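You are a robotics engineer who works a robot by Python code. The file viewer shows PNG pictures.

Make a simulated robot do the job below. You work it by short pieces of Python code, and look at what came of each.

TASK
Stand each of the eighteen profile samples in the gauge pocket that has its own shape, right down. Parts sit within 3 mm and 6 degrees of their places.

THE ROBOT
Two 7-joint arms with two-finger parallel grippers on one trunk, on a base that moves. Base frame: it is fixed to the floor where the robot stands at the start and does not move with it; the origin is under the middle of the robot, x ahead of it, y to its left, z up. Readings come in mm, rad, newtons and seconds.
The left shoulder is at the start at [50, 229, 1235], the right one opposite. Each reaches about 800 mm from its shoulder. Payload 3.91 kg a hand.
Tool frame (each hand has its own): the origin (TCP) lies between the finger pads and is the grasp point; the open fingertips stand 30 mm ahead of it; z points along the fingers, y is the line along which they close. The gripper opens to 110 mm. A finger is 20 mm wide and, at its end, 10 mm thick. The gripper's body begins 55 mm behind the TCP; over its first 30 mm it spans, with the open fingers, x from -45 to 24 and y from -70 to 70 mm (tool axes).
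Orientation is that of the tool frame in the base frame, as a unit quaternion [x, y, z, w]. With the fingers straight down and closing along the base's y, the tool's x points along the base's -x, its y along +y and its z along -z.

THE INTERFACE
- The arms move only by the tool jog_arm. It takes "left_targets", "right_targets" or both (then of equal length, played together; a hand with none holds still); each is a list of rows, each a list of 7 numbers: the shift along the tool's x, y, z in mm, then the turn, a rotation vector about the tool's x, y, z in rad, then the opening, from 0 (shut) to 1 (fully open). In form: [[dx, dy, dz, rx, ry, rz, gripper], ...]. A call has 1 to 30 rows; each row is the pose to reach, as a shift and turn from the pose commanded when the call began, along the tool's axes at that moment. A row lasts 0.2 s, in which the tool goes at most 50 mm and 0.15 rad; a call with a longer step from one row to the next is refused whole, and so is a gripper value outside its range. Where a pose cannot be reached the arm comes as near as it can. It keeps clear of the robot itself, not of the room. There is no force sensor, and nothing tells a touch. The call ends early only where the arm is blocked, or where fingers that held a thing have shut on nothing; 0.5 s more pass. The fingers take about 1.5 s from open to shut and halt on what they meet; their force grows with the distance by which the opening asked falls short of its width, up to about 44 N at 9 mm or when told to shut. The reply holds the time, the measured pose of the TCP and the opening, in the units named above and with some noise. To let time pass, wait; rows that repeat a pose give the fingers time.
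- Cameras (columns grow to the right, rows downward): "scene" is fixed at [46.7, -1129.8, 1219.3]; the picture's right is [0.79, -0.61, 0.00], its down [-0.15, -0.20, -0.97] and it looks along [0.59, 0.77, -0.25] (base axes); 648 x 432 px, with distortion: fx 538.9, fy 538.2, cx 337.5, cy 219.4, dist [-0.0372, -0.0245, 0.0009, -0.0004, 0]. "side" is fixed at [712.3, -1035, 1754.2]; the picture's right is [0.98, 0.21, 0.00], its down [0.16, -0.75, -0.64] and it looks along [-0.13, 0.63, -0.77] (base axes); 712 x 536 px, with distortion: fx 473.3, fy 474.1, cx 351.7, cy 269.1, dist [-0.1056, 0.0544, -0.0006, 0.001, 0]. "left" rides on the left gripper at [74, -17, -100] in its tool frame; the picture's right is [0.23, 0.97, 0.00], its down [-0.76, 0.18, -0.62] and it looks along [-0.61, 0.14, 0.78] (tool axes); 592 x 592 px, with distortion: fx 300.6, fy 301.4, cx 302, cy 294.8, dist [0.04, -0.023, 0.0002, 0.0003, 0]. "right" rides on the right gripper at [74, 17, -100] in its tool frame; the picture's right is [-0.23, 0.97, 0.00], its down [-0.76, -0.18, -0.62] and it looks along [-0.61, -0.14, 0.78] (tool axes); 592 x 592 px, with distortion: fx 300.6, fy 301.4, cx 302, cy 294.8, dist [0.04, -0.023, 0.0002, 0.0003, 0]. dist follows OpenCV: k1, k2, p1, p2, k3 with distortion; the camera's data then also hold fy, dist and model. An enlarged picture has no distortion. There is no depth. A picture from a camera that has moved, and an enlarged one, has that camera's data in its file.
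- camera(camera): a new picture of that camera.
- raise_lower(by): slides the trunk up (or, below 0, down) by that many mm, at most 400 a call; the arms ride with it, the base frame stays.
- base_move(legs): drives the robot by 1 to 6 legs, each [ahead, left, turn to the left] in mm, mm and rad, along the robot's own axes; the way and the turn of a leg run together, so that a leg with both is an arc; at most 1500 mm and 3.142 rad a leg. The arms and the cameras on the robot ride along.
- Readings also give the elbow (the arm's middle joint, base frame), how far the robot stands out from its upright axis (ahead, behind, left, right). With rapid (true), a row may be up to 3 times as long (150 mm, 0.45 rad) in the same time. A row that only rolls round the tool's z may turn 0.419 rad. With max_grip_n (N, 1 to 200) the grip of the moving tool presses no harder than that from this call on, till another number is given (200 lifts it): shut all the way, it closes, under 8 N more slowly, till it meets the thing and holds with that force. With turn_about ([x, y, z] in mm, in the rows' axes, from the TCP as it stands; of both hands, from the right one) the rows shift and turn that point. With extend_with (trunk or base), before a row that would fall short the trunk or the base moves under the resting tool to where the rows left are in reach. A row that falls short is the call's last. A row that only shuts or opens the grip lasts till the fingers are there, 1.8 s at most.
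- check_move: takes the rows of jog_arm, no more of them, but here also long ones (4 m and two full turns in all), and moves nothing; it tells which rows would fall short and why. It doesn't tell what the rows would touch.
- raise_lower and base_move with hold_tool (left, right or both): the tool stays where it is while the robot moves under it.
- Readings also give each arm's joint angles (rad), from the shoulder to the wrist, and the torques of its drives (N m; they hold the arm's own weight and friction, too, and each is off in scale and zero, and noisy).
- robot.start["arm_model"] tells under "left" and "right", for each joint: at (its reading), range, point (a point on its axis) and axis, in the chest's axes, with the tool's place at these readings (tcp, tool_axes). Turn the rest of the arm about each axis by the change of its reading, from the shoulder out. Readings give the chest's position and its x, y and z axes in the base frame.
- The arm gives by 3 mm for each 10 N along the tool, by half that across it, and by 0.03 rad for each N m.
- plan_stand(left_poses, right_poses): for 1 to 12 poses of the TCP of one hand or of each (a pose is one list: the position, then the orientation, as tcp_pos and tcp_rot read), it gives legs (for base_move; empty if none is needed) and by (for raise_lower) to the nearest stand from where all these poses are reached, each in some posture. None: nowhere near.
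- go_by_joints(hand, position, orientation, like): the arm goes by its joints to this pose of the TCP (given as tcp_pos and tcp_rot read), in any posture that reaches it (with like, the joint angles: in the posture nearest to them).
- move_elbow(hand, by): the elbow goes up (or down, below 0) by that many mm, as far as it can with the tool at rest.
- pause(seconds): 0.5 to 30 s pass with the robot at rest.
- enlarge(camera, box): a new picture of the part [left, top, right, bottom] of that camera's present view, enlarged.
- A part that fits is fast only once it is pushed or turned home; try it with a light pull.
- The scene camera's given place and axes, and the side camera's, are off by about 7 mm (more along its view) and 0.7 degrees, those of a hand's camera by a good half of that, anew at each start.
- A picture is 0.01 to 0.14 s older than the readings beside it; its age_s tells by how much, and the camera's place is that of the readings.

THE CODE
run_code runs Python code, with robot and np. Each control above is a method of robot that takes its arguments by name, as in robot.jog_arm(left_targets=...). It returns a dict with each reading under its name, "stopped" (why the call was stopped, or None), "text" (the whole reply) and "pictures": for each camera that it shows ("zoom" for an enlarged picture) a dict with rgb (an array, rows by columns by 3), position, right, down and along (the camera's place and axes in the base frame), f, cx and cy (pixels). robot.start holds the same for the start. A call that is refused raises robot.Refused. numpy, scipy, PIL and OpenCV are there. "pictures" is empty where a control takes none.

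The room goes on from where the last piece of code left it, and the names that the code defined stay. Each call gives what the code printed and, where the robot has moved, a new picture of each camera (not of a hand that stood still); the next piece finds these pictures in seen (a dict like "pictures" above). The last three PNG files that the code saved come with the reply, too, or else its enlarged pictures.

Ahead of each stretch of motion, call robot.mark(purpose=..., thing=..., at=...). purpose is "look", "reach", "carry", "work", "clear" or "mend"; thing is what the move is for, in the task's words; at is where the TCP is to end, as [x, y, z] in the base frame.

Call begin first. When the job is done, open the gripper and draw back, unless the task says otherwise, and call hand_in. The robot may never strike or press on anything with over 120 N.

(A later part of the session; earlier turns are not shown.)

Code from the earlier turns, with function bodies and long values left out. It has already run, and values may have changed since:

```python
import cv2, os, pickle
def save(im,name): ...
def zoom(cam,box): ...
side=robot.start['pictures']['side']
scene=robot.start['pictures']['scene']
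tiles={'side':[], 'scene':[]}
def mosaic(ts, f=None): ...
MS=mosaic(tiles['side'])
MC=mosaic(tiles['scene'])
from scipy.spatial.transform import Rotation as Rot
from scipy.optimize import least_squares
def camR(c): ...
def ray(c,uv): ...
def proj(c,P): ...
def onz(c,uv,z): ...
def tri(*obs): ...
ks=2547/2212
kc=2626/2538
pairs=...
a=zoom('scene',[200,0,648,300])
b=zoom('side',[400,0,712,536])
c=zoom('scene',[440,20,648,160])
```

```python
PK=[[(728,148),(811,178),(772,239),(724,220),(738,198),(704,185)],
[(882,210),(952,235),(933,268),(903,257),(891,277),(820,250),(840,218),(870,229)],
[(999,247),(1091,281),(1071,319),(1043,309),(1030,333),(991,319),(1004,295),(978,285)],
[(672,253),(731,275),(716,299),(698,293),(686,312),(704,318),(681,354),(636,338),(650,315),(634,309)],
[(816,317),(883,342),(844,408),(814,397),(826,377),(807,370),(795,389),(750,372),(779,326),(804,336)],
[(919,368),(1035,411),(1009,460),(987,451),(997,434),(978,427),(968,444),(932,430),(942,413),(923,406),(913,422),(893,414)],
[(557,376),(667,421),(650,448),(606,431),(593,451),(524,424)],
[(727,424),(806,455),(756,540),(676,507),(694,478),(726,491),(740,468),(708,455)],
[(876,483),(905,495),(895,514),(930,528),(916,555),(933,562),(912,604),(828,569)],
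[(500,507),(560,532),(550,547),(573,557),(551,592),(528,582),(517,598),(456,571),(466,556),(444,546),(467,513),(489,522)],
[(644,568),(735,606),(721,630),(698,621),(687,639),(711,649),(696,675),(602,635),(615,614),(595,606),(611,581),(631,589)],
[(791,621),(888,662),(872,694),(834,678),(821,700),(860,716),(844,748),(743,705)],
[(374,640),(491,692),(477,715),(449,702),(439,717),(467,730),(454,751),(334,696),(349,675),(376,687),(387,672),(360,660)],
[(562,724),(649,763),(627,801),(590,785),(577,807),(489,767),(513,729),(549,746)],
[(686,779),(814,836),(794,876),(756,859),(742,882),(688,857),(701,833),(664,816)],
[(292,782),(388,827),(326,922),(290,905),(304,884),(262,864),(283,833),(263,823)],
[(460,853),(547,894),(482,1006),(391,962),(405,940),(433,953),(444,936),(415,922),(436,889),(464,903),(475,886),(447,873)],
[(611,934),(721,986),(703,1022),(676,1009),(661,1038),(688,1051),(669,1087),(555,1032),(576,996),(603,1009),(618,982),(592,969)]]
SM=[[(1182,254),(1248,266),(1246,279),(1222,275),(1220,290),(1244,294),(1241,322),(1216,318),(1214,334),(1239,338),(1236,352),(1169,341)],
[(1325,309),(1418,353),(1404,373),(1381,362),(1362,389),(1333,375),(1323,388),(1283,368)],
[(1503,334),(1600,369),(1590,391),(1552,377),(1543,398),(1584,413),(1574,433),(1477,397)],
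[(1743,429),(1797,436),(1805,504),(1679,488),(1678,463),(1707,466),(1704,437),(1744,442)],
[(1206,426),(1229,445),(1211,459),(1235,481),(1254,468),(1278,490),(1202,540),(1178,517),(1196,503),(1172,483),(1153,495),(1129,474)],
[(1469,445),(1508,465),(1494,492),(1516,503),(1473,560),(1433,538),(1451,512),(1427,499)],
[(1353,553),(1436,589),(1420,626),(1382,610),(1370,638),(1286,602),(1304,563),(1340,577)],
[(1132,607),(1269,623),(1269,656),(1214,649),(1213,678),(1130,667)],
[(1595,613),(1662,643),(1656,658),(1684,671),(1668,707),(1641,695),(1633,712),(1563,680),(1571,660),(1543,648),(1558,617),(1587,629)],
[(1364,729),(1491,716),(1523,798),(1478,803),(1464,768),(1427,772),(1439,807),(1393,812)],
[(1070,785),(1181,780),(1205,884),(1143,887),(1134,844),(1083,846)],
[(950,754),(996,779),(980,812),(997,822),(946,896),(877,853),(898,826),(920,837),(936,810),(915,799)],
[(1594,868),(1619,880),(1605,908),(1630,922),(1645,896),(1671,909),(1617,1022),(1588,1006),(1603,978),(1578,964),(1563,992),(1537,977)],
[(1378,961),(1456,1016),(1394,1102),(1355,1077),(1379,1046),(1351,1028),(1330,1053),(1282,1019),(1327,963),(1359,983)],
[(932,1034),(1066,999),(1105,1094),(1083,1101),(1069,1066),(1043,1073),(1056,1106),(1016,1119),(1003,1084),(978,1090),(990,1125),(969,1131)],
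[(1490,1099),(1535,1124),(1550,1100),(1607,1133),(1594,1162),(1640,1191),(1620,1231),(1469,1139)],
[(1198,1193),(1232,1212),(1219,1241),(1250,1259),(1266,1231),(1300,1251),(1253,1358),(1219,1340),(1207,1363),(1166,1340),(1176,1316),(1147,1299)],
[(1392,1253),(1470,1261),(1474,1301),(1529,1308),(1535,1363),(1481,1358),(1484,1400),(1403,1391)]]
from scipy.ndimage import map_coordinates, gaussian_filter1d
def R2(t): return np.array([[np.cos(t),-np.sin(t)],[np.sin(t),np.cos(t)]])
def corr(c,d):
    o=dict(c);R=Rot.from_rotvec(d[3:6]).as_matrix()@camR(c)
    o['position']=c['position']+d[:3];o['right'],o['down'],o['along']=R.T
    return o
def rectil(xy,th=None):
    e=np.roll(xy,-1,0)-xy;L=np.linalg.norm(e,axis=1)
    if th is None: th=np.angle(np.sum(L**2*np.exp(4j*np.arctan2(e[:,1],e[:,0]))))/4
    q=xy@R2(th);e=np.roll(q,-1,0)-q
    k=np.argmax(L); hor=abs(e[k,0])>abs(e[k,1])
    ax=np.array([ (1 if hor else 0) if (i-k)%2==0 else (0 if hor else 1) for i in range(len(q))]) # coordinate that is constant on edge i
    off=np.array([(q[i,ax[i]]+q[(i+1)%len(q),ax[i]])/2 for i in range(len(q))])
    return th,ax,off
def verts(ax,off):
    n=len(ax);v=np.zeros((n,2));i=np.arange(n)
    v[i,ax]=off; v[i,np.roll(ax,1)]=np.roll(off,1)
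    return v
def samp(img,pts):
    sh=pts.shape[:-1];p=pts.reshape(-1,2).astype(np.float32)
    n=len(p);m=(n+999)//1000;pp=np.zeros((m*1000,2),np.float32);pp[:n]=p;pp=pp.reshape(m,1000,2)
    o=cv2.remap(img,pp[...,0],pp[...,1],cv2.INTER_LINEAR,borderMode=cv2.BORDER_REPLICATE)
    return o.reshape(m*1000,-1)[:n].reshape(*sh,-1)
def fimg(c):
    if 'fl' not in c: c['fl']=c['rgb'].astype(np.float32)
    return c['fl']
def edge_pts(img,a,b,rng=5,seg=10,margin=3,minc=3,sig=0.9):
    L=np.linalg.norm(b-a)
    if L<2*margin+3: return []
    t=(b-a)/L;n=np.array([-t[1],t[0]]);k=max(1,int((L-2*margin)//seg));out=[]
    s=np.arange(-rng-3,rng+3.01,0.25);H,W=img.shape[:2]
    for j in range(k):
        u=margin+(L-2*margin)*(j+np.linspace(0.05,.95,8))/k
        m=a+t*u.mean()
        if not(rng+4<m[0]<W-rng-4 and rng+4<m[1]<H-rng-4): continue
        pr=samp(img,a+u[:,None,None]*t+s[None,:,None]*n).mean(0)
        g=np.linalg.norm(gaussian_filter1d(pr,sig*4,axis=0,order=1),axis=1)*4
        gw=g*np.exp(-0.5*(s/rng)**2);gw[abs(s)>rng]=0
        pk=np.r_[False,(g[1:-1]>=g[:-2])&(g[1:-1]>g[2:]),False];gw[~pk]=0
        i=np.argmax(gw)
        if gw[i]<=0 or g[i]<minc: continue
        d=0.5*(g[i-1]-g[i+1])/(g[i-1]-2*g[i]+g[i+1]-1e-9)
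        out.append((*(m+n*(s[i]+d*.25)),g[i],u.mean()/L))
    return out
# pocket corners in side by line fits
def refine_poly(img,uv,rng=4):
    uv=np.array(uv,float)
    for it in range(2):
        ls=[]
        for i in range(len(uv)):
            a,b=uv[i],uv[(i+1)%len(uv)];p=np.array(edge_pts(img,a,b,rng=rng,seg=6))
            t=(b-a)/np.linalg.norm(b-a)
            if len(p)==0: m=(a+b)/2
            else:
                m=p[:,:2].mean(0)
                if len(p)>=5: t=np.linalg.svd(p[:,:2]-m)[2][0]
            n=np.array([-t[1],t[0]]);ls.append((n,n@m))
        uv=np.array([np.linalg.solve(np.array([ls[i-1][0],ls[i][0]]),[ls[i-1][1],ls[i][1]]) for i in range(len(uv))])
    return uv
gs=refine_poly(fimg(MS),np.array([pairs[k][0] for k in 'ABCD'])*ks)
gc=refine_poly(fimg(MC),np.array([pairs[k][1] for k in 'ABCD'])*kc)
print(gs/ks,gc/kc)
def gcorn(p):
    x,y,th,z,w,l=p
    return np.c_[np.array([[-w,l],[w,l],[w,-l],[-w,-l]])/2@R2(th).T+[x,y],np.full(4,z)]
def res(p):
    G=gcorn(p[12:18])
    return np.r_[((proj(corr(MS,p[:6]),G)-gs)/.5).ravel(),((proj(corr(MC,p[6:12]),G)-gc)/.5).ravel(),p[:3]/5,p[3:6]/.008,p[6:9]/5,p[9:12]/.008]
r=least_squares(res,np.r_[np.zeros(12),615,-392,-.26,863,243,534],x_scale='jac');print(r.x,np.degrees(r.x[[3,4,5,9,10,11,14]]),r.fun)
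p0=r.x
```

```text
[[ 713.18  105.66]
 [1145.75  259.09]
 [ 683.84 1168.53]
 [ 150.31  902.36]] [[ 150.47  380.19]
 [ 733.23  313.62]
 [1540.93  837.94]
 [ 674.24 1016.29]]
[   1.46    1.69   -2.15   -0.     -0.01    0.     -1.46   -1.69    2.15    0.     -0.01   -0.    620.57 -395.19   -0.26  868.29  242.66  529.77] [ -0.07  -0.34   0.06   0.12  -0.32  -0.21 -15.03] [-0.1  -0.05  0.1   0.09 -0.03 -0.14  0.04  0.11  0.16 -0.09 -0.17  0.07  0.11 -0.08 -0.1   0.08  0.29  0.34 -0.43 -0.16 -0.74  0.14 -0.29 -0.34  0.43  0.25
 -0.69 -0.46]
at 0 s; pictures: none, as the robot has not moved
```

```python
dS,dC=p0[:6].copy(),p0[6:12].copy();thG=p0[14];zG=p0[15]
cS,cC=corr(MS,dS),corr(MC,dC)
zs=[tri((cS,np.array(pairs[k][0])*ks),(cC,np.array(pairs[k][1])*kc))[0][2] for k in pairs];print(dict(zip(pairs,np.round(zs,1))))
zP=zG+38
pockets=[];pieces=[]
for uv in PK:
    th,ax,off=rectil(onz(cS,np.array(uv)*ks,zG)[:,:2],thG);pockets.append(dict(th=th,ax=ax,off=off,c=np.zeros(2)))
th,ax,off=rectil(onz(cS,gs,zG)[:,:2],thG);plate=dict(th=th,ax=ax,off=off,c=np.zeros(2))
for uv in SM:
    xy=onz(cS,np.array(uv)*ks,zP)[:,:2];c=xy.mean(0)
    th,ax,off=rectil(xy-c);pieces.append(dict(th=th,ax=ax,off=off,c=c))
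def wv(o,z=None):
    v=verts(o['ax'],o['off'])@R2(o['th']).T+o['c']
    return v if z is None else np.c_[v,np.full(len(v),z)]
def meas(c,V,**kw):
    uv=proj(c,V);out=[]
    for i in range(len(uv)):
        for p in edge_pts(fimg(c),uv[i],uv[(i+1)%len(uv)],**kw): out.append((i,*p))
    return np.array(out).reshape(-1,5)
def lres(c,V,m):
    uv=proj(c,V);i=m[:,0].astype(int);a=uv[i];t=np.roll(uv,-1,0)[i]-a;t/=np.linalg.norm(t,axis=1)[:,None]
    d=m[:,1:3]-a;return d[:,1]*t[:,0]-d[:,0]*t[:,1]
fimg(MS);fimg(MC)
objs=pockets+[plate]+pieces
from scipy.sparse import lil_matrix
import time
for it in range(3):
    t0=time.time()
    cS,cC=corr(MS,dS),corr(MC,dC)
    ms=[[meas(c,wv(o,zG if k<19 else zP),rng=[4,3,2.5][it],seg=10,margin=4) for c in (cS,cC)] for k,o in enumerate(objs)]
    idx=[];x0=list(np.r_[dS,dC,thG,zG,zP])
    for k,o in enumerate(objs):
        idx.append(len(x0));x0+=[o['th']]+list(o['off'])
    def unpack(x):
        for k,o in enumerate(objs):
            o['th']=x[12] if k<19 else x[idx[k]];o['off']=x[idx[k]+1:idx[k]+1+len(o['ax'])].copy()
    def res(x):
        unpack(x);cs=(corr(MS,x[:6]),corr(MC,x[6:12]));r=[]
        for k,o in enumerate(objs):
            V=wv(o,x[13] if k<19 else x[14])
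            for j in (0,1): r.append(lres(cs[j],V,ms[k][j])/(0.5 if k<19 else 1.0))
        r.append(np.r_[x[:3]/5,x[3:6]/.008,x[6:9]/5,x[9:12]/.008])
        return np.concatenate(r)
    x=np.array(x0)
    r0=res(x);S=lil_matrix((len(r0),len(x)));S[:,:15]=1;a=0
    for k,o in enumerate(objs):
        n=len(ms[k][0])+len(ms[k][1]);S[a:a+n,idx[k]:idx[k]+1+len(o['ax'])]=1;a+=n
    from scipy.optimize._numdiff import approx_derivative
    for g in range(5):
        r0=res(x);J=approx_derivative(res,x,method='2-point',sparsity=S,abs_step=1e-6).toarray();w=1/(1+(r0/1.0)**2);w[-12:]=1
        x=x-np.linalg.solve(J.T@(J*w[:,None])+1e-4*np.eye(len(x)),J.T@(w*r0))
    r0=res(x);dS,dC,thG,zG,zP=x[:6],x[6:12],x[12],x[13],x[14]
    print(len(r0),np.median(abs(r0)),x[:15],np.degrees(x[[3,4,5,9,10,11,12]]),time.time()-t0)
cS,cC=corr(MS,dS),corr(MC,dC)
def draw(im,uv,col=(0,255,0),closed=True,th=1):
    cv2.polylines(im,[np.round(np.asarray(uv)*16).astype(np.int32)],closed,col,th,cv2.LINE_AA,4)
def ortho(c,z,x0,x1,y0,y1,s=3,th=None):
    th=thG if th is None else th
    gx,gy=np.meshgrid(np.arange(x0,x1,1/s),np.arange(y1,y0,-1/s));w=np.stack([gx,gy],-1)@R2(th).T
    uv=proj(c,np.dstack([w,np.full(gx.shape,z)])).astype(np.float32)
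    return cv2.remap(c['rgb'],uv[...,0],uv[...,1],cv2.INTER_CUBIC),(lambda xy:((np.asarray(xy)@R2(th))-[x0,y1])*[s,-s])
print(verts(plate['ax'],plate['off']))
a,fa=ortho(cS,zG,570,830,-500,60,2.5);b,fb=ortho(cS,zP,830,1200,-500,60,2.5)
for k,o in enumerate(pockets): draw(a,fa(wv(o)));cv2.putText(a,str(k),tuple((fa(wv(o)).mean(0)+[-10,10]).astype(int)),0,0.9,(255,255,0),2)
for k,o in enumerate(pieces): draw(b,fb(wv(o)));cv2.putText(b,str(k),tuple((fb(wv(o)).mean(0)+[-10,10]).astype(int)),0,0.9,(0,0,255),2)
save(np.hstack([a,b]),'o.png')
```

```text
{'A': np.float64(868.8), 'B': np.float64(868.4), 'C': np.float64(867.8), 'D': np.float64(867.7), 'Cb': np.float64(846.0), 'Db': np.float64(846.2), 'E1': np.float64(906.1), 'E2': np.float64(906.1), 'E3': np.float64(906.1), 'E4': np.float64(907.2), 'Eb': np.float64(846.6), 'T1': np.float64(906.1), 'T2': np.float64(906.8), 'e1': np.float64(905.9), 'e2': np.float64(905.9), 'st': np.float64(906.4), 'board': np.float64(847.3)}
3388 0.20672497255674926 [  1.17   1.64  -1.81  -0.    -0.01   0.    -1.18  -1.66   1.81   0.    -0.01  -0.    -0.26 868.02 906.03] [ -0.05  -0.39   0.05   0.14  -0.32  -0.2  -15.03] 1.113637924194336
3425 0.2057650090849208 [  1.21   1.65  -1.82  -0.    -0.01   0.    -1.2   -1.65   1.82   0.    -0.01  -0.    -0.26 868.02 906.04] [ -0.06  -0.38   0.05   0.13  -0.32  -0.2  -15.03] 1.228930950164795
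3423 0.20505332632503792 [  1.2    1.65  -1.82  -0.    -0.01   0.    -1.2   -1.65   1.82   0.    -0.01  -0.    -0.26 868.02 906.05] [ -0.06  -0.38   0.05   0.13  -0.32  -0.2  -15.03] 1.2547738552093506
[[ 580.71   45.32]
 [ 823.49   45.32]
 [ 823.49 -485.08]
 [ 580.71 -485.08]]
at 0 s; pictures: o.png
```

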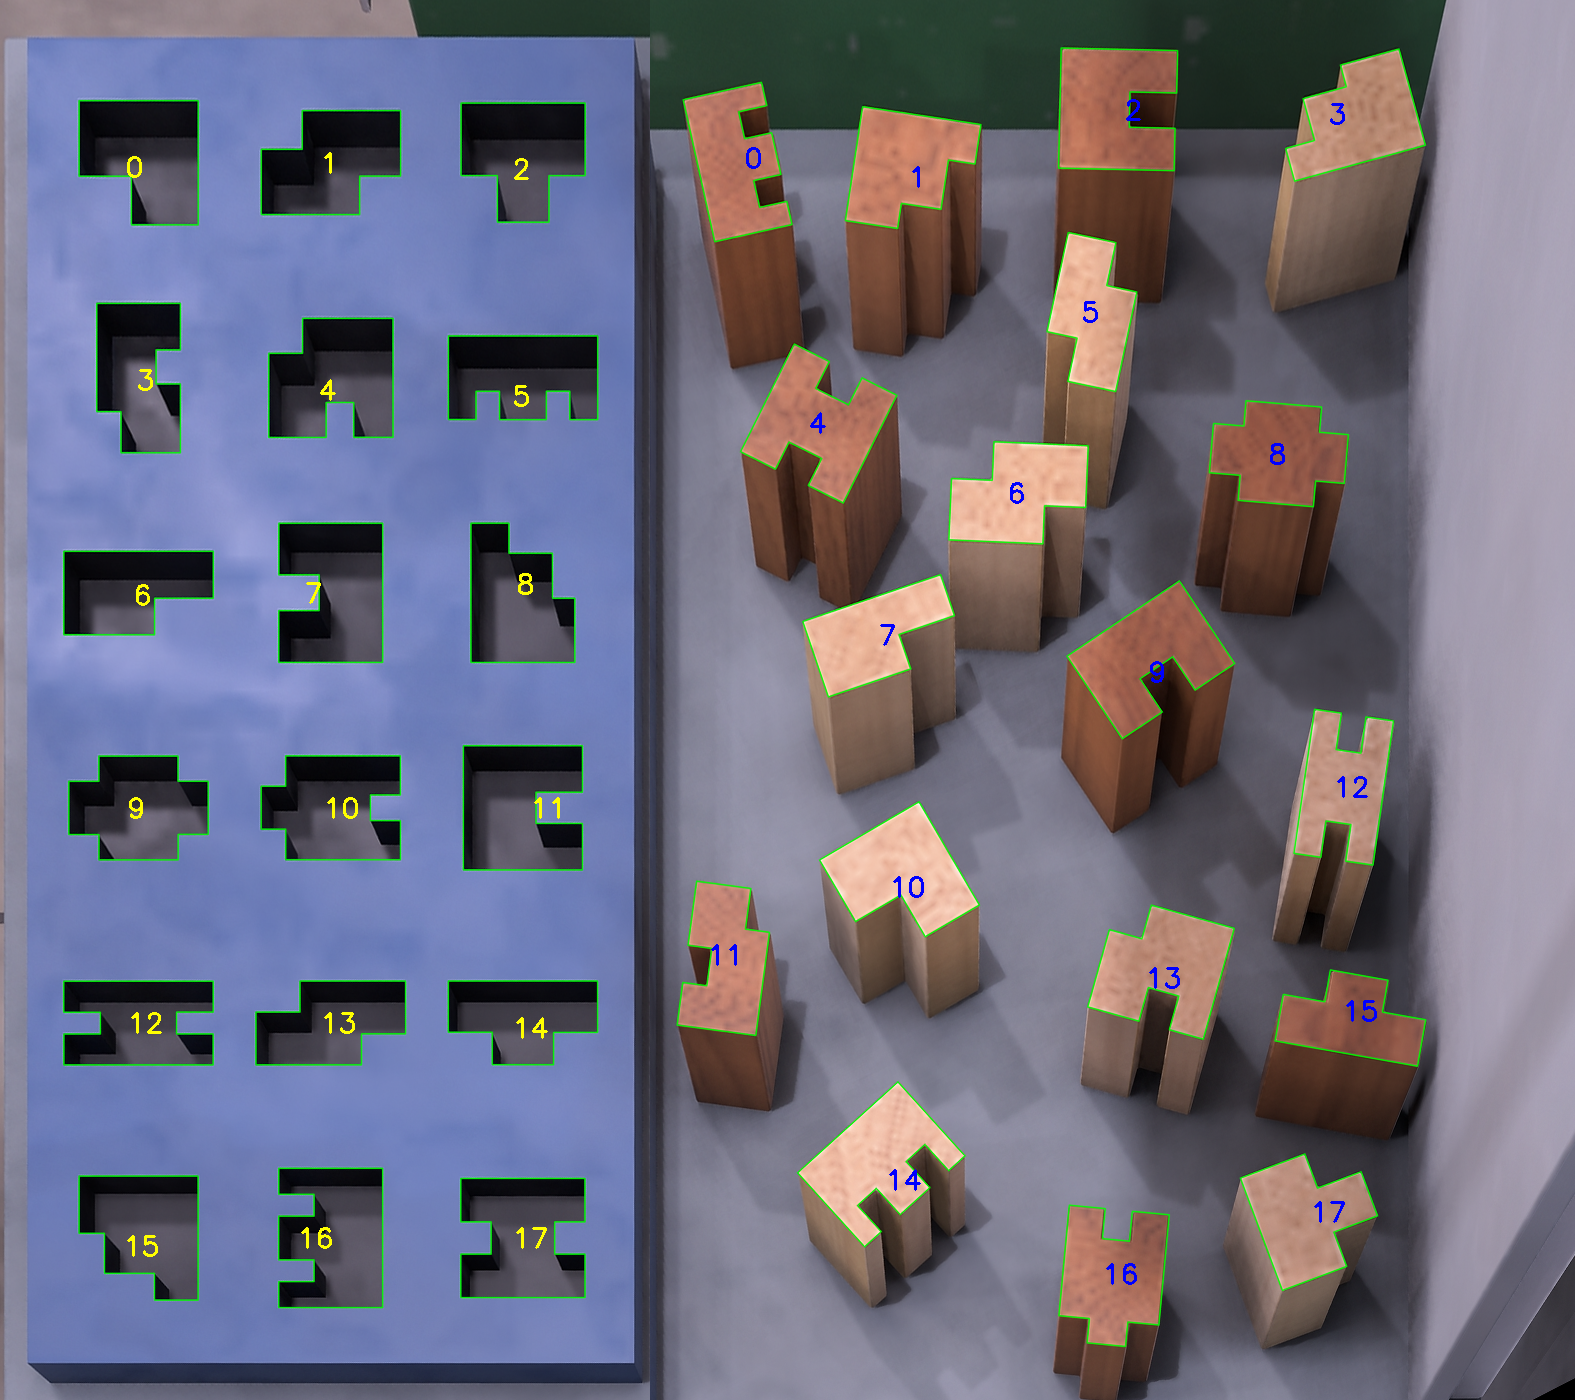

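```python
def recentre(o):
    v=verts(o['ax'],o['off']);m=(v.min(0)+v.max(0))/2
    o['c']=o['c']+R2(o['th'])@m;o['off']=o['off']-m[o['ax']];o['size']=v.max(0)-v.min(0)
for o in objs: recentre(o)
def normals(v):
    e=np.roll(v,-1,0)-v;e/=np.linalg.norm(e,axis=1)[:,None]
    A=np.sum(v[:,0]*np.roll(v[:,1],-1)-v[:,1]*np.roll(v[:,0],-1))
    return np.c_[e[:,1],-e[:,0]]*np.sign(A)
for i,s in enumerate(pieces):
    v=verts(s['ax'],s['off']);cand=[]
    for j,p in enumerate(pockets):
        u=verts(p['ax'],p['off'])
        if len(u)!=len(v): continue
        for k in range(4):
            vr=v@R2(k*np.pi/2).T
            for sh in range(len(v)):
                ur=np.roll(u,-sh,0)
                if np.abs(normals(ur)-normals(vr)).max()>.1: continue
                g=np.sum((ur-vr)*normals(vr),1);cand.append((np.abs(g-1).max(),j,k,sh,g))
    cand.sort(key=lambda a:a[0]);s['cand']=cand
    print(i,'at',s['c'],'th %.1f'%np.degrees(s['th']),'size',s['size'],'->',cand[0][1],pockets[cand[0][1]]['size'],'k',cand[0][2],'turn %.0f'%((np.degrees(thG+cand[0][2]*np.pi/2-s['th'])+180)%360-180),cand[0][4],[(round(float(c[0]),1),c[1],c[2]) for c in cand[:3]])
print(np.array([p['c']@R2(thG) for p in pockets]))
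```

```text
0 at [ 834.27 -228.81] th -2.5 size [32.13 58.19] -> 5 [59.72 33.46] k 3 turn -103 [0.77 0.66 0.84 0.81 0.77 1.11 0.8  0.93 0.79 1.1  0.77 0.67] [(0.3, 5, 3), (4.2, 16, 2)]
1 at [ 900.77 -251.02] th -23.6 size [47.88 46.1 ] -> 15 [47.61 49.6 ] k 3 turn -81 [0.76 0.86 0.68 0.89 0.71 0.88 0.76 0.86] [(0.3, 15, 3), (3.3, 8, 1)]
2 at [ 986.51 -247.88] th -16.3 size [46.58 48.06] -> 11 [47.62 49.66] k 0 turn 1 [0.8  0.52 0.82 0.62 0.81 0.85 0.8  0.52] [(0.5, 11, 0), (3.5, 7, 2)]
3 at [1074.26 -273.8 ] th 0.3 size [54.27 39.89] -> 8 [41.55 55.69] k 3 turn -105 [0.83 0.71 0.83 0.71 0.84 0.71 0.86 0.66] [(0.3, 8, 3), (3.3, 15, 1)]
4 at [ 838.27 -338.18] th -41.5 size [45.89 48.17] -> 17 [49.68 47.67] k 1 turn 116 [0.75 0.86 0.7  0.91 0.79 0.89 0.73 0.86 0.73 0.9  0.78 0.89] [(0.3, 17, 1), (0.3, 17, 3), (7.2, 12, 1)]
5 at [ 955.37 -323.44] th -27.1 size [31.82 58.31] -> 13 [59.83 33.51] k 3 turn -78 [0.76 0.74 0.72 0.85 0.76 0.73 0.85 0.85] [(0.3, 13, 3), (0.3, 13, 1), (3.9, 1, 3)]
6 at [ 908.28 -385.68] th -17.5 size [54.09 39.97] -> 1 [55.72 41.59] k 0 turn 2 [0.81 0.81 0.63 0.89 0.81 0.81 0.74 0.73] [(0.4, 1, 0), (0.4, 1, 2), (4.2, 13, 0)]
7 at [ 841.65 -427.01] th 3.7 size [58.24 31.9 ] -> 6 [59.77 33.38] k 0 turn -19 [0.74 0.77 0.68 0.74 0.74 0.77] [(0.3, 6, 0), (6.9, 0, 3)]
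8 at [1012.9  -397.56] th -19.8 size [54.16 39.98] -> 9 [55.76 41.51] k 0 turn 5 [0.77 0.31 0.79 0.8  0.87 0.31 0.77 1.13 0.7  0.8  0.81 0.96] [(0.7, 9, 0), (0.7, 9, 2), (7.3, 9, 1)]
9 at [ 942.05 -463.94] th 18.7 size [54.11 39.74] -> 7 [41.56 55.66] k 3 turn -124 [0.91 0.78 0.91 0.84 0.78 0.62 0.9  0.78] [(0.4, 7, 3), (3.2, 11, 1)]
10 at [ 821.84 -523.87] th 15.3 size [46.12 47.81] -> 0 [47.64 49.64] k 0 turn -30 [0.91 0.76 0.91 0.86 0.76 0.76] [(0.2, 0, 0), (7.4, 6, 1)]
11 at [ 746.97 -535.18] th -22.6 size [31.75 58.06] -> 3 [33.46 59.74] k 2 turn -172 [0.84 0.86 0.81 0.86 0.84 0.84 0.59 0.81 0.81 1.  ] [(0.4, 3, 2), (7.1, 4, 1)]
12 at [1003.36 -533.14] th -23.2 size [31.91 58.39] -> 12 [59.78 33.47] k 1 turn 98 [0.65 0.74 0.75 0.53 0.8  0.78 0.7  0.58 0.84 0.75 0.82 0.78] [(0.5, 12, 1), (0.5, 12, 3), (6.9, 17, 3)]
13 at [ 914.04 -583.89] th -30.7 size [47.96 46.07] -> 4 [49.7  47.64] k 0 turn 16 [0.79 0.87 0.73 0.74 0.76 0.87 0.8  0.87 0.76 0.85] [(0.3, 4, 0), (7.3, 3, 1)]
14 at [ 785.59 -630.87] th 27.1 size [54.14 39.92] -> 16 [41.57 55.71] k 3 turn -132 [0.82 0.79 0.82 0.8  0.83 0.64 0.82 0.82 0.84 0.6  0.84 0.79] [(0.4, 16, 3), (4.2, 5, 0)]
15 at [ 983.46 -621.89] th -25.1 size [57.88 31.81] -> 14 [59.72 33.49] k 2 turn -170 [0.82 0.15 0.84 0.95 0.8  0.92 0.84 0.92] [(0.8, 14, 2), (6.9, 2, 2)]
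16 at [ 863.35 -698.53] th -20.4 size [40.15 54.18] -> 10 [55.7  41.53] k 3 turn -85 [0.75 0.5  0.84 0.12 0.85 0.69 0.76 0.92 0.76 0.83 0.71 0.69] [(0.9, 10, 3)]
17 at [ 948.11 -695.11] th 5.5 size [46.11 47.97] -> 2 [49.64 47.65] k 3 turn -111 [0.83 0.7  0.92 0.77 0.93 0.76 0.83 0.77] [(0.3, 2, 3), (7.3, 14, 3)]
[[ 625.25   -4.9 ]
 [ 702.16   -4.84]
 [ 779.04   -4.86]
 [ 625.23  -91.02]
 [ 702.14  -90.97]
 [ 779.01  -90.91]
 [ 625.21 -177.  ]
 [ 702.09 -176.92]
 [ 778.95 -176.93]
 [ 625.2  -262.98]
 [ 702.12 -262.92]
 [ 778.97 -262.93]
 [ 625.18 -349.02]
 [ 702.1  -348.96]
 [ 778.98 -348.94]
 [ 625.22 -435.02]
 [ 702.06 -434.98]
 [ 778.97 -435.  ]]
at 0 s; pictures: none, as the robot has not moved
```

```python
a=zoom('scene',[0,0,330,220]);b=zoom('side',[0,120,226,290]);c=zoom('side',[200,0,360,120]);d=zoom('side',[40,130,340,360])
gA,gB,gC,gD=a,b,c,d
print(robot.camera(camera='right').keys())
save(np.vstack([np.hstack([np.pad(a['rgb'],((0,539-a['rgb'].shape[0]),(0,712-a['rgb'].shape[1]),(0,0))),b['rgb']]),np.hstack([c['rgb'],d['rgb']])]),'a.png')
RG=Rot.from_euler('z',thG).as_matrix()
def toG(P): return np.asarray(P)@RG
def frG(P): return np.asarray(P)@RG.T
s0,c0=corr(side,dS),corr(scene,dC)
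print('cams',toG(cS['position']),toG(cC['position']))
print('board foot',toG(tri((cS,np.array((1516,1612))*ks),(cC,np.array((2430,725))*kc))[0]), toG(onz(cC,np.array([(1605,378),(2230,640),(2420,722)])*kc,846)))
print('board top far',toG(tri((cS,np.array((2043,117))*ks),(c0,(461,132)))[0]))
print('table corners',toG(onz(cS,np.array([(697,102),(92,955),(1605,1630)])*ks,846)))
print('cab corner',toG(tri((s0,(434,183)),(cC,np.array((428,66))*kc))[0]),toG(tri((s0,(612,240)),(c0,(451,182)))[0]))
```

```text
dict_keys(['stopped', 'text', 'taken', 'pictures'])
cams [ 957.09 -812.94 1752.38] [  337.38 -1080.94  1221.12]
board foot [1146.98 -487.3   846.96] [[1146.94 -107.04  846.  ]
 [1149.37 -414.31  846.  ]
 [1148.36 -484.28  846.  ]]
board top far [1146.4    46.4  1107.51]
table corners [[ 562.2    65.11  846.  ]
 [ 563.59 -507.87  846.  ]
 [1175.46 -477.53  846.  ]]
cab corner [719.47 123.38 964.94] [1168.63  117.92  970.4 ]
at 0 s; pictures: a.png
```

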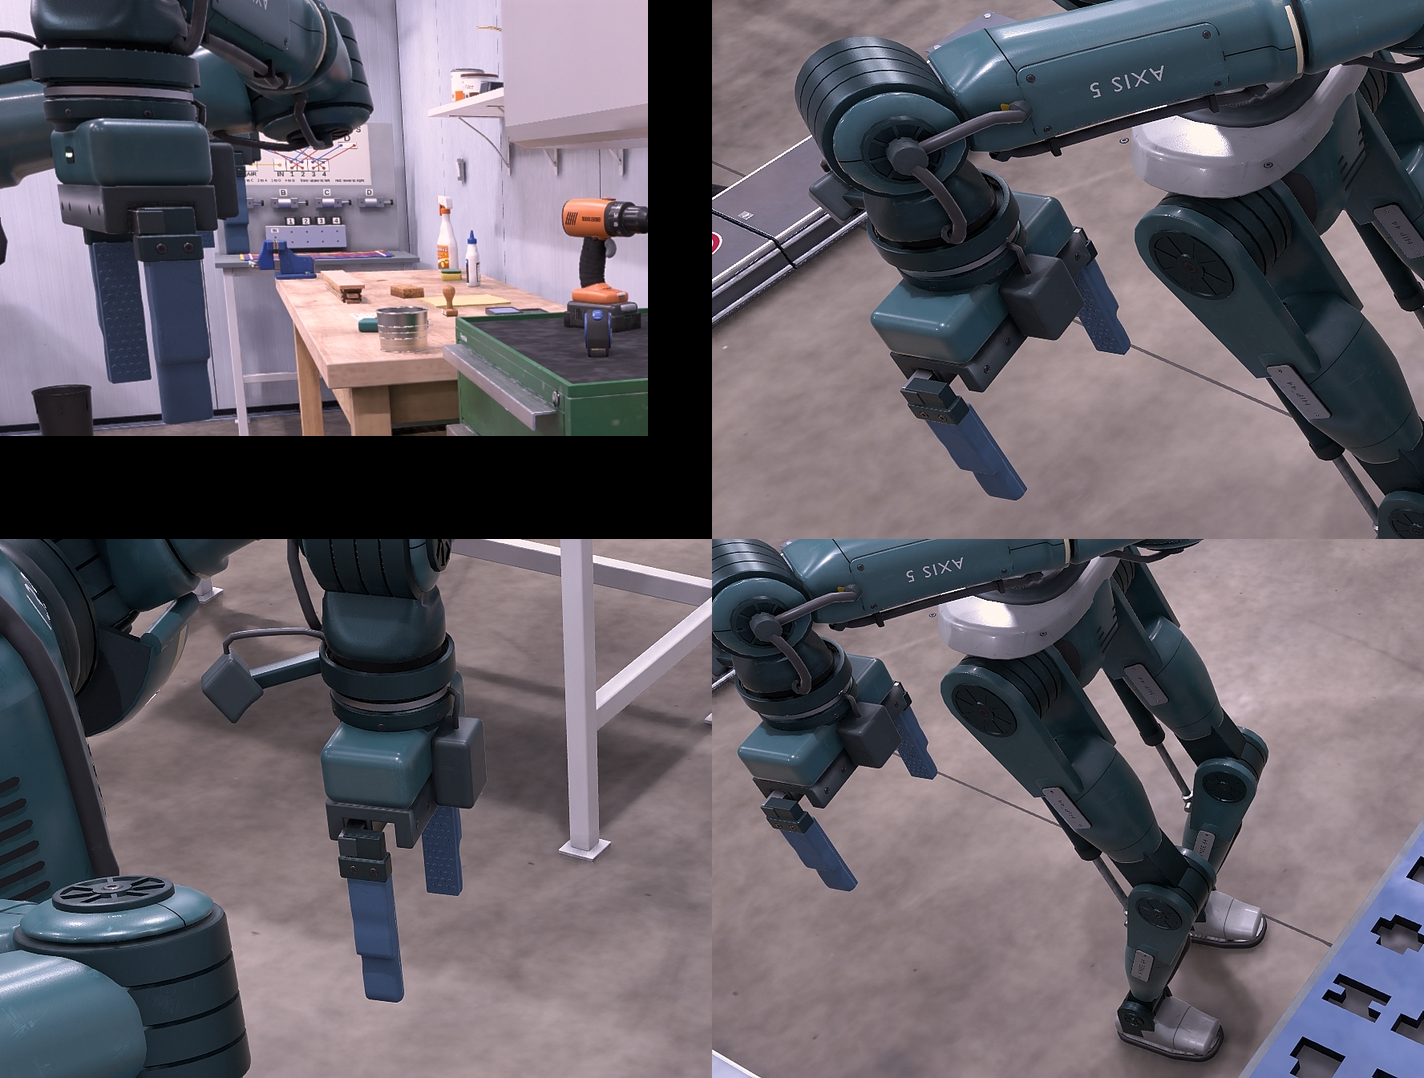

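```python
print(os.cpu_count())
AM=robot.start['arm_model']
def rod(a,t):
    K=np.array([[0,-a[2],a[1]],[a[2],0,-a[0]],[-a[1],a[0],0]]);return np.eye(3)+np.sin(t)*K+(1-np.cos(t))*K@K
ARM={}
for h in AM:
    m=AM[h];ax=np.array(m['axis']);ax/=np.linalg.norm(ax,axis=1)[:,None]
    u,s,vt=np.linalg.svd(np.array(m['tool_axes']).T)
    ARM[h]=dict(q0=np.array(m['at']),ax=ax,pt=np.array(m['point']),rng=np.array(m['range']),tcp=np.array(m['tcp']),R=u@vt)
def fk(h,q):
    m=ARM[h];R=np.eye(3);t=np.zeros(3);P=[];A=[]
    for i in range(7):
        P.append(R@m['pt'][i]+t);A.append(R@m['ax'][i])
        Ri=rod(m['ax'][i],q[i]-m['q0'][i]);t=t+R@(m['pt'][i]-Ri@m['pt'][i]);R=R@Ri
    return R@m['tcp']+t,R@m['R'],np.array(P),np.array(A)
for h in ARM:
    p,R,P,A=fk(h,np.zeros(7));print(h,p,R,P,A,sep='\n')
t0=time.time()
r=robot.check_move(right_targets=[[-400,300,230,0,0,0,1],[-600,300,230,0,0,0,1],[-50,500,230,0,0,0,1]]);print(r,time.time()-t0)
# body points
for nm,uv in dict(hipR=(272,182),kneeR=(448,372),ankleR=(421,478),pelvF=(368,110)).items():
    d=ray(corr(gD,dS),uv)[0];print(nm,[cS['position']+d*(y-cS['position'][1])/d[1] for y in (-180,-140,-100,-50)])
```

```text
2
left
[  50.06  228.92 -800.  ]
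[[-1. -0.  0.]
 [-0.  1. -0.]
 [-0. -0. -1.]]
[[  50.    164.6     0.  ]
 [  50.    229.      0.  ]
 [  50.01  228.98  -93.  ]
 [  69.99  228.96 -309.95]
 [  49.98  228.98 -405.92]
 [  50.03  228.95 -610.  ]
 [  50.06  228.96 -665.  ]]
[[ 0. -1.  0.]
 [ 1.  0.  0.]
 [-0. -0.  1.]
 [ 0. -1. -0.]
 [-0.  0.  1.]
 [ 0. -1.  0.]
 [-0.  0.  1.]]
right
[  50.12 -229.13 -800.04]
[[-1.  0.  0.]
 [ 0.  1. -0.]
 [-0. -0. -1.]]
[[  50.   -164.6     0.  ]
 [  50.   -229.      0.  ]
 [  50.04 -229.04  -93.03]
 [  70.04 -229.06 -310.03]
 [  50.07 -229.06 -406.02]
 [  50.1  -229.11 -610.04]
 [  50.11 -229.12 -665.04]]
[[ 0. -1.  0.]
 [-1.  0. -0.]
 [ 0. -0. -1.]
 [-0. -1.  0.]
 [ 0. -0. -1.]
 [-0. -1.  0.]
 [ 0. -0. -1.]]
{'stopped': None, 'text': 'right hand would fall short: row 2, 3 (row 2: joint 7 at its end (1 is at the shoulder); short by 118.0 mm and 0.0 rad; another posture of the arm reaches the last pose; with extend_with the robot looks for a place from which the rows are in reach)', 'right hand would fall short': 'row 2, 3 (row 2: joint 7 at its end (1 is at the shoulder); short by 118.0 mm and 0.0 rad; another posture of the arm reaches the last pose; with extend_with the robot looks for a place from which the rows are in reach)', 'pictures': {}} 0.9221270084381104
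hipR [array([ -62.89, -180.  ,  830.2 ]), array([ -99.28, -140.  ,  786.98]), array([-135.68, -100.  ,  743.75]), array([-181.17,  -50.  ,  689.72])]
kneeR [array([  97.78, -180.  ,  478.72]), array([  68.92, -140.  ,  419.02]), array([  40.06, -100.  ,  359.32]), array([  3.98, -50.  , 284.69])]
ankleR [array([ -26.36, -180.  ,  134.6 ]), array([ -61.04, -140.  ,   58.76]), array([ -95.72, -100.  ,  -17.07]), array([-139.07,  -50.  , -111.86])]
pelvF [array([ 107.32, -180.  ,  974.6 ]), array([  78.9 , -140.  ,  938.14]), array([  50.49, -100.  ,  901.69]), array([ 14.97, -50.  , 856.11])]
at 0 s; pictures: scene, side
```

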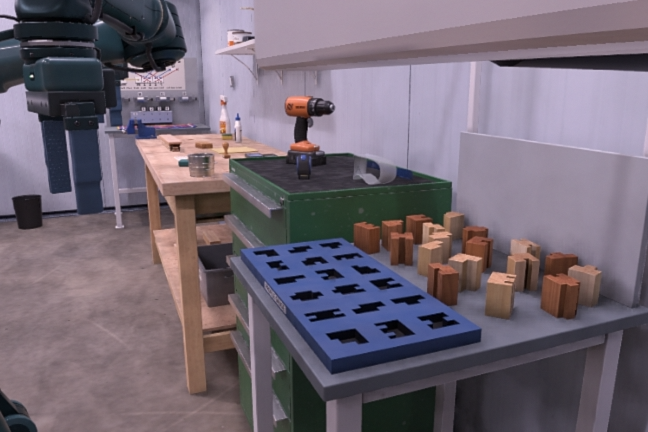

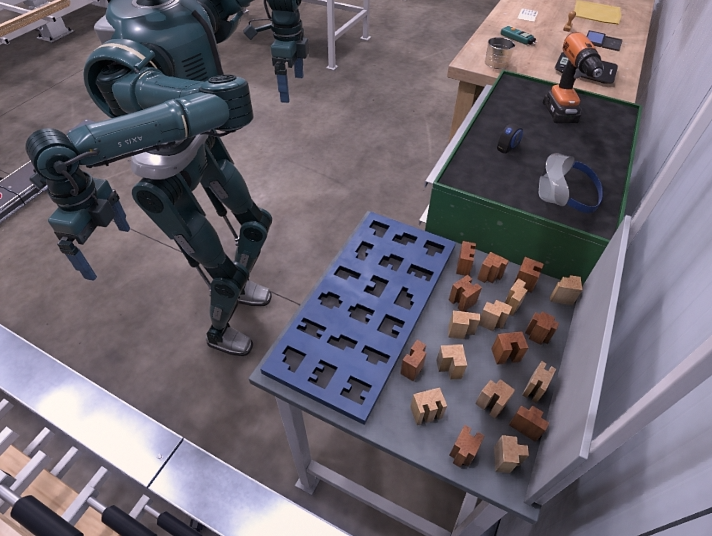

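```python
st=robot.start
def rowsfor(p0,R0,poses,g=None):
    out=[]
    for ps in poses:
        p,R=ps[0],ps[1]
        out.append([float(v) for v in np.r_[R0.T@(np.asarray(p)-p0),Rot.from_matrix(R0.T@R).as_rotvec(),ps[2] if len(ps)>2 else g]])
    return out
D0=np.diag([-1.,1,-1])
def Rz(t): return Rot.from_euler('z',t).as_matrix()
def Ry(t): return Rot.from_euler('y',t).as_matrix()
def toolR(yaw,tilt=0): return Rz(yaw)@Ry(-tilt)@D0   # tilt>0: fingers point to +x(yaw), body leans to the camera side
def chk(h,poses):
    p0=np.array(st[h+'_tcp_pos']);R0=Rot.from_quat(st[h+'_tcp_rot']).as_matrix()
    return robot.check_move(**{h+'_targets':rowsfor(p0,R0,poses,0.5)})['text']
for y in (0,100,229):
  for yaw in (0,-90):
    ps=[([352,y,930],toolR(np.radians(yaw)))]+[([x,y,930],toolR(np.radians(yaw))) for x in range(300,99,-20)]
    print(y,yaw,chk('left',ps))
```

```text
0 0 left hand would fall short: row 7, 8, 9, 10, 11, 12 (row 7: the arm would meet the robot's body; short by 6.0 mm and 0.0 rad; no clear posture reaches the last pose from here; it does with the base -141.0 mm ahead and 141.0 to the left; with extend_with the robot looks for a place from which the rows are in reach)
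0 -90 left hand would fall short: row 9, 10, 11, 12 (row 9: the arm would meet the robot's body; short by 16.0 mm and 0.0 rad; no clear posture reaches the last pose from here; it does with the base -100.0 mm ahead and 0.0 to the left; with extend_with the robot looks for a place from which the rows are in reach)
100 0 left hand would fall short: row 7, 8, 9, 10, 11, 12 (row 7: the arm would meet the robot's body; short by 6.0 mm and 0.0 rad; no clear posture reaches the last pose from here; it does with the base -71.0 mm ahead and -71.0 to the left and the trunk moved by -300.0; with extend_with the robot looks for a place from which the rows are in reach)
100 -90 left hand would fall short: row 1, 8, 9, 10, 11, 12 (row 1: joint 7 at its end (1 is at the shoulder); short by 22.0 mm and 0.14 rad; no clear posture reaches the last pose from here; it does with the base -100.0 mm ahead and 0.0 to the left; with extend_with the robot looks for a place from which the rows are in reach)
229 0 left hand would fall short: row 5, 6, 7, 8, 9, 10, 11, 12 (row 5: joint 4 at its end (1 is at the shoulder); short by 5.0 mm and 0.0 rad; the last pose is in reach with the trunk moved by -450.0 mm; with extend_with the robot looks for a place from which the rows are in reach)
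229 -90 left hand would fall short: row 1, 2, 3, 4, 5, 6, 7, 8, 9, 10, 11, 12 (row 1: joint 7 at its end (1 is at the shoulder); short by 73.0 mm and 0.332 rad; the last pose is in reach with the trunk moved by -450.0 mm; with extend_with the robot looks for a place from which the rows are in reach)
at 0 s; pictures: scene, side
```

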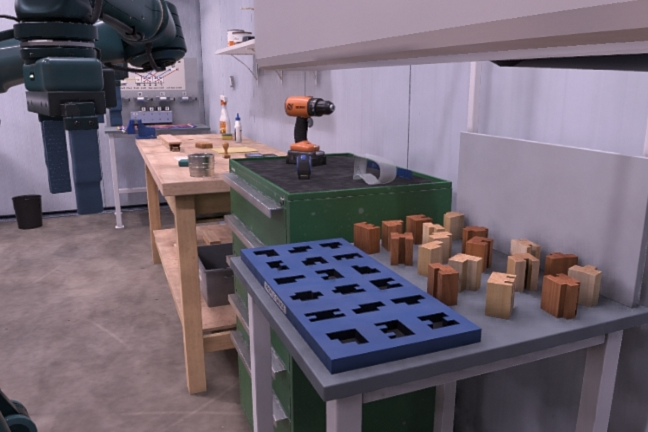

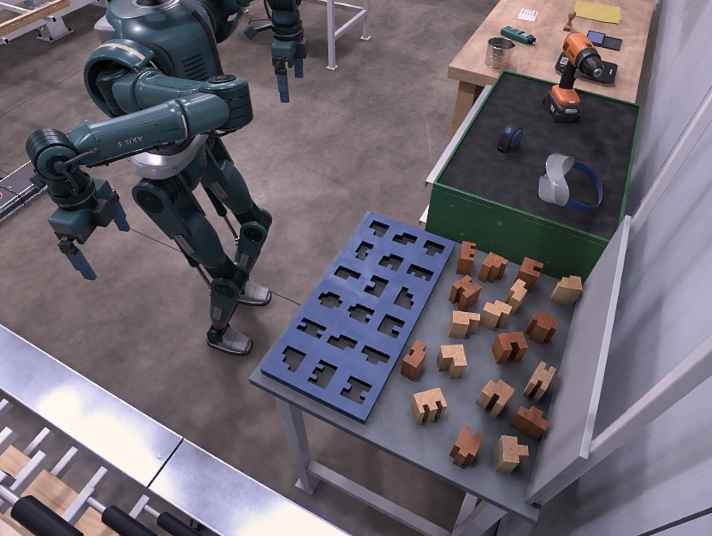

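```python
L0=st['pictures']['left'];R0c=st['pictures']['right']
print('leg feet',toG(onz(L0,[(256,145),(126,72)],0)),toG(onz(R0c,[(428,182),(311,178)],0)))
gD2=corr(gD,dS)
print('feet',onz(gD2,[(511,490),(508,505),(495,520),(555,392),(405,490)],10))
a=zoom('left',[0,20,300,320]);b=zoom('right',[270,130,570,430]);c=zoom('side',[180,170,330,300])
save(np.hstack([a['rgb'],b['rgb'],np.pad(c['rgb'],((0,a['rgb'].shape[0]-539),(0,0),(0,0)))]),'a.png');zl,zr,zk=a,b,c
print(np.array([toG(np.r_[s['c'],0])[:2] for s in pieces]))
```

```text
leg feet [[ 605.05   19.87    0.  ]
 [ 606.7  -452.41    0.  ]] [[ 621.7     9.43    0.  ]
 [ 619.57 -463.02    0.  ]]
feet [[  92.27 -102.7    10.  ]
 [  97.81 -134.46   10.  ]
 [  85.24 -169.5    10.  ]
 [ 101.13  132.72   10.  ]
 [-102.37 -145.29   10.  ]]
[[ 865.07   -4.61]
 [ 935.06   -8.82]
 [1017.04   16.46]
 [1108.51   14.18]
 [ 897.29 -109.2 ]
 [1006.56  -64.6 ]
 [ 977.23 -136.92]
 [ 923.59 -194.12]
 [1081.35 -121.26]
 [1030.14 -203.74]
 [ 929.59 -292.8 ]
 [ 860.21 -323.14]
 [1107.3  -254.68]
 [1034.2  -326.85]
 [ 922.33 -405.54]
 [1111.09 -345.55]
 [1014.98 -450.72]
 [1095.95 -425.43]]
at 0 s; pictures: a.png
```

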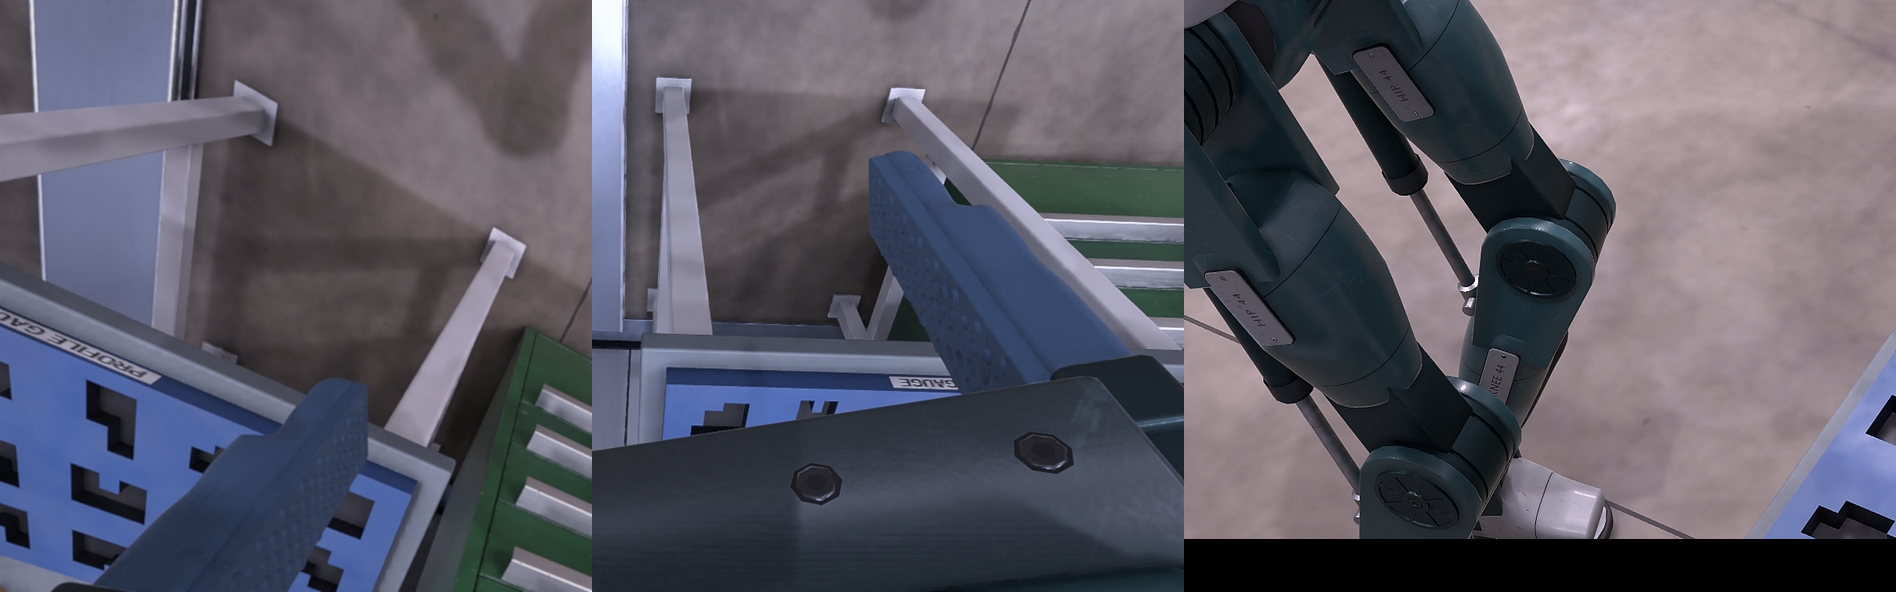

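```python
def Rx(t): return Rot.from_euler('x',t).as_matrix()
S_=np.array([50,-229,0.]);E_=np.array([20,0,-310.]);F_=np.array([-20,0,-300.])
def ry(t): c,s=np.cos(t),np.sin(t);return np.array([[c,0,s],[0,1,0],[-s,0,c]])
def rz(t): c,s=np.cos(t),np.sin(t);return np.array([[c,-s,0],[s,c,0],[0,0,1]])
def toolR(yaw,tilt=0): return rz(yaw)@ry(-tilt)@D0
le,lf=np.linalg.norm(E_),np.linalg.norm(F_);q4o=np.arctan2(20,310)+np.arctan2(20,300)
def ikR(p,R,sw):
    w=p-190*R[:,2]-S_;d=np.linalg.norm(w);c=(d*d-le*le-lf*lf)/(2*le*lf)
    if abs(c)>=1: return None
    q4=np.arccos(c)+q4o;v=E_+ry(-q4)@F_;a=v/d;b=E_-a*(a@E_);b/=np.linalg.norm(b)
    A=w/d;out=np.array([A[1],-A[0],0]);out/=np.linalg.norm(out);up=np.cross(out,A);B=out*np.cos(sw)+up*np.sin(sw)
    U=np.c_[A,B,np.cross(A,B)]@np.c_[a,b,np.cross(a,b)].T
    q2=np.arcsin(U[1,2]);q1=-np.arctan2(U[0,2],U[2,2]);q3=-np.arctan2(U[1,0],U[1,1])
    M=(U@ry(-q4)).T@R@D0
    q6=np.arccos(np.clip(M[2,2],-1,1));q5=-np.arctan2(-M[1,2],-M[0,2]);q7=-np.arctan2(-M[2,1],M[2,0])
    return np.array([q1,q2,q3,q4,q5,q6,q7]),S_+U@E_,d
print(ikR(np.array([163.7,-571.1,-93.7]),D0,0.05),ARM['right']['q0'])
# grasp options in sample frame
def grasps(s):
    v=verts(s['ax'],s['off']);n=normals(v);w=np.roll(v,-1,0);out=[]
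    cr=v[:,0]*w[:,1]-v[:,1]*w[:,0];cen=((v+w)*cr[:,None]).sum(0)/3/cr.sum();s['cen']=cen
    for a in (0,1):
        b=1-a;best=None
        for u in np.arange(-22,22.1,0.5):
            sc=[];ext=[]
            for sg in (1,-1):
                es=[(sg*v[i,a],min(v[i,b],w[i,b]),max(v[i,b],w[i,b])) for i in range(len(v)) if n[i,a]*sg>.5]
                es=[e for e in es if e[2]>u-12.5 and e[1]<u+12.5]
                top=max(e[0] for e in es);ext.append(top*sg)
                iv=[(max(e[1],u-10)-u,min(e[2],u+10)-u) for e in es if e[0]>top-1.5];iv=[i for i in iv if i[1]>i[0]]
                if not iv: sc.append((-10,0));continue
                sc.append((min(-min(i[0] for i in iv),max(i[1] for i in iv)),sum(i[1]-i[0] for i in iv)))
            half=min(x[0] for x in sc);cov=min(x[1] for x in sc);q=half+cov/4-0.15*abs(u-cen[b])
            if best is None or q>best['q']:
                g=np.zeros(2);g[a]=np.mean(ext);g[b]=u;best=dict(q=q,a=a,g=g,w=ext[0]-ext[1],half=half,cov=cov,ecc=u-cen[b])
        out.append(best)
    return out
# take sample outline from its pocket (sharper edges), less 0.8 mm clearance
for i,s in enumerate(pieces):
    _,j,k,sh,g=s['cand'][0];s['pk']=j;s['ks']=[c[2] for c in s['cand'] if c[0]<1.2]
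    v=verts(s['ax'],s['off']);n=normals(v)
    s['off']=s['off']+(g-0.8)*n[np.arange(len(v)),s['ax']];s['v']=verts(s['ax'],s['off'])
    s['gr']=grasps(s)
    for g in s['gr']:
        print(i,'ax',g['a'],'g',g['g'],'w %.1f half %.1f cov %.1f ecc %.1f'%(g['w'],g['half'],g['cov'],g['ecc']),'closes along gauge','xy'[(g['a']+k)%2])
```

```text
(array([-1.87,  0.89,  2.  ,  1.96, -1.32,  1.67,  2.9 ]), array([-121.03, -480.82,   61.95]), np.float64(373.1404427290079)) [1.75 0.27 1.32 1.96 1.33 1.69 0.88]
0 ax 0 g [0. 0.] w 31.9 half 8.5 cov 17.1 ecc -0.0 closes along gauge y
0 ax 1 g [-1.5  0. ] w 58.1 half 10.0 cov 20.0 ecc 0.1 closes along gauge x
1 ax 0 g [-5.36 -5.5 ] w 37.3 half 7.3 cov 17.3 ecc -8.7 closes along gauge y
1 ax 1 g [-13.  -0.] w 46.0 half 10.0 cov 20.0 ecc -9.0 closes along gauge x
2 ax 0 g [0. 0.] w 46.0 half 10.0 cov 5.9 ecc 0.0 closes along gauge x
2 ax 1 g [-2.  0.] w 48.1 half 10.0 cov 20.0 ecc -0.2 closes along gauge y
3 ax 0 g [  0. -13.] w 54.1 half 6.6 cov 13.6 ecc -10.2 closes along gauge y
3 ax 1 g [13.  0.] w 39.9 half 10.0 cov 20.0 ecc 8.5 closes along gauge x
4 ax 0 g [-0.  0.] w 46.1 half 10.0 cov 20.0 ecc -0.0 closes along gauge y
4 ax 1 g [0. 0.] w 48.1 half 10.0 cov 5.5 ecc 0.0 closes along gauge x
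5 ax 0 g [0. 0.] w 31.9 half 10.0 cov 20.0 ecc -0.0 closes along gauge y
5 ax 1 g [0. 0.] w 58.2 half 3.5 cov 13.5 ecc -0.0 closes along gauge x
6 ax 0 g [-0.  0.] w 54.1 half 4.5 cov 14.5 ecc 0.0 closes along gauge x
6 ax 1 g [0. 0.] w 40.0 half 10.0 cov 20.0 ecc -0.0 closes along gauge y
7 ax 0 g [-0.   7.5] w 58.2 half 8.4 cov 17.2 ecc 5.5 closes along gauge x
7 ax 1 g [-4.5  0. ] w 31.8 half 10.0 cov 20.0 ecc -0.5 closes along gauge y
8 ax 0 g [-0.  0.] w 54.2 half 9.8 cov 19.6 ecc -0.0 closes along gauge x
8 ax 1 g [ 0. -0.] w 39.9 half 10.0 cov 20.0 ecc 0.0 closes along gauge y
9 ax 0 g [0.  1.5] w 54.1 half 10.0 cov 20.0 ecc -0.1 closes along gauge y
9 ax 1 g [17.5  0. ] w 40.0 half 9.5 cov 19.1 ecc 17.5 closes along gauge x
10 ax 0 g [0.  5.5] w 46.0 half 10.0 cov 20.0 ecc 2.3 closes along gauge x
10 ax 1 g [8. 0.] w 48.0 half 10.0 cov 20.0 ecc 5.2 closes along gauge y
11 ax 0 g [ 0.  -2.5] w 31.9 half 10.0 cov 4.8 ecc -0.8 closes along gauge x
11 ax 1 g [-4.  0.] w 58.1 half 10.0 cov 20.0 ecc -3.9 closes along gauge y
12 ax 0 g [-0.  0.] w 31.9 half 10.0 cov 20.0 ecc -0.0 closes along gauge y
12 ax 1 g [ 0. -0.] w 58.2 half 10.0 cov 9.7 ecc -0.0 closes along gauge x
13 ax 0 g [ 0. -1.] w 48.1 half 10.0 cov 20.0 ecc -0.9 closes along gauge x
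13 ax 1 g [ 1.5 -0. ] w 46.0 half 10.0 cov 7.4 ecc 0.1 closes along gauge y
14 ax 0 g [0. 2.] w 54.1 half 10.0 cov 20.0 ecc -0.0 closes along gauge y
14 ax 1 g [ 0. -0.] w 40.0 half 7.9 cov 15.9 ecc -0.0 closes along gauge x
15 ax 0 g [ 0.  -6.5] w 58.1 half 9.4 cov 18.9 ecc -3.4 closes along gauge x
15 ax 1 g [ 0. -0.] w 31.9 half 10.0 cov 20.0 ecc 0.0 closes along gauge y
16 ax 0 g [0.  1.5] w 39.9 half 10.0 cov 20.0 ecc 0.2 closes along gauge y
16 ax 1 g [0. 0.] w 54.1 half 7.7 cov 8.1 ecc 0.0 closes along gauge x
17 ax 0 g [0. 0.] w 46.0 half 9.5 cov 19.0 ecc -0.0 closes along gauge y
17 ax 1 g [-6. -0.] w 48.0 half 10.0 cov 20.0 ecc -1.6 closes along gauge x
at 0 s; pictures: none, as the robot has not moved
```

```python
def ikV(p,R,sw):
    w=p-190*R[...,2]-S_;d=np.linalg.norm(w,axis=-1);c=np.clip((d*d-le*le-lf*lf)/(2*le*lf),-.999,.999)
    q4=np.arccos(c)+q4o;C,S=np.cos(-q4),np.sin(-q4);Z=0*C
    R4=np.stack([np.stack([C,Z,S],-1),np.stack([Z,Z+1,Z],-1),np.stack([-S,Z,C],-1)],-2)
    nm=lambda x:x/np.linalg.norm(x,axis=-1,keepdims=True)
    a=nm(E_+R4@F_);b=nm(E_-a*(a@E_)[...,None]);A=nm(w);out=nm(np.stack([A[...,1],-A[...,0],Z],-1));up=np.cross(out,A);B=out*np.cos(sw)+up*np.sin(sw)
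    U=np.stack([A,B,np.cross(A,B)],-1)@np.stack([a,b,np.cross(a,b)],-2)
    M=np.swapaxes(U@R4,-1,-2)@R@D0
    q=np.stack([-np.arctan2(U[...,0,2],U[...,2,2]),np.arcsin(U[...,1,2]),-np.arctan2(U[...,1,0],U[...,1,1]),q4,-np.arctan2(-M[...,1,2],-M[...,0,2]),np.arccos(np.clip(M[...,2,2],-1,1)),-np.arctan2(-M[...,2,1],M[...,2,0])],-1)
    return q,S_+U@E_,d
RNG=ARM['right']['rng']
for qq in ([1.749,0.267,1.323,1.96,1.335,1.688,0.88],[1.3,.6,-1.2,1.5,-1.4,1.3,-1.0]):
    p,R,P,A=fk('right',qq)
    sws=np.linspace(-np.pi,np.pi,721);e=[np.linalg.norm(ikV(p,R,s)[1]-P[3]) for s in sws];print(qq,ikV(p,R,sws[np.argmin(e)])[0],sws[np.argmin(e)])
```

```text
[1.749, 0.267, 1.323, 1.96, 1.335, 1.688, 0.88] [1.75 0.27 1.32 1.96 1.34 1.69 0.88] 3.115412714809878
[1.3, 0.6, -1.2, 1.5, -1.4, 1.3, -1.0] [ 1.3  0.6 -1.2  1.5 -1.4  1.3 -1. ] -0.30543261909900776
at 0 s; pictures: none, as the robot has not moved
```

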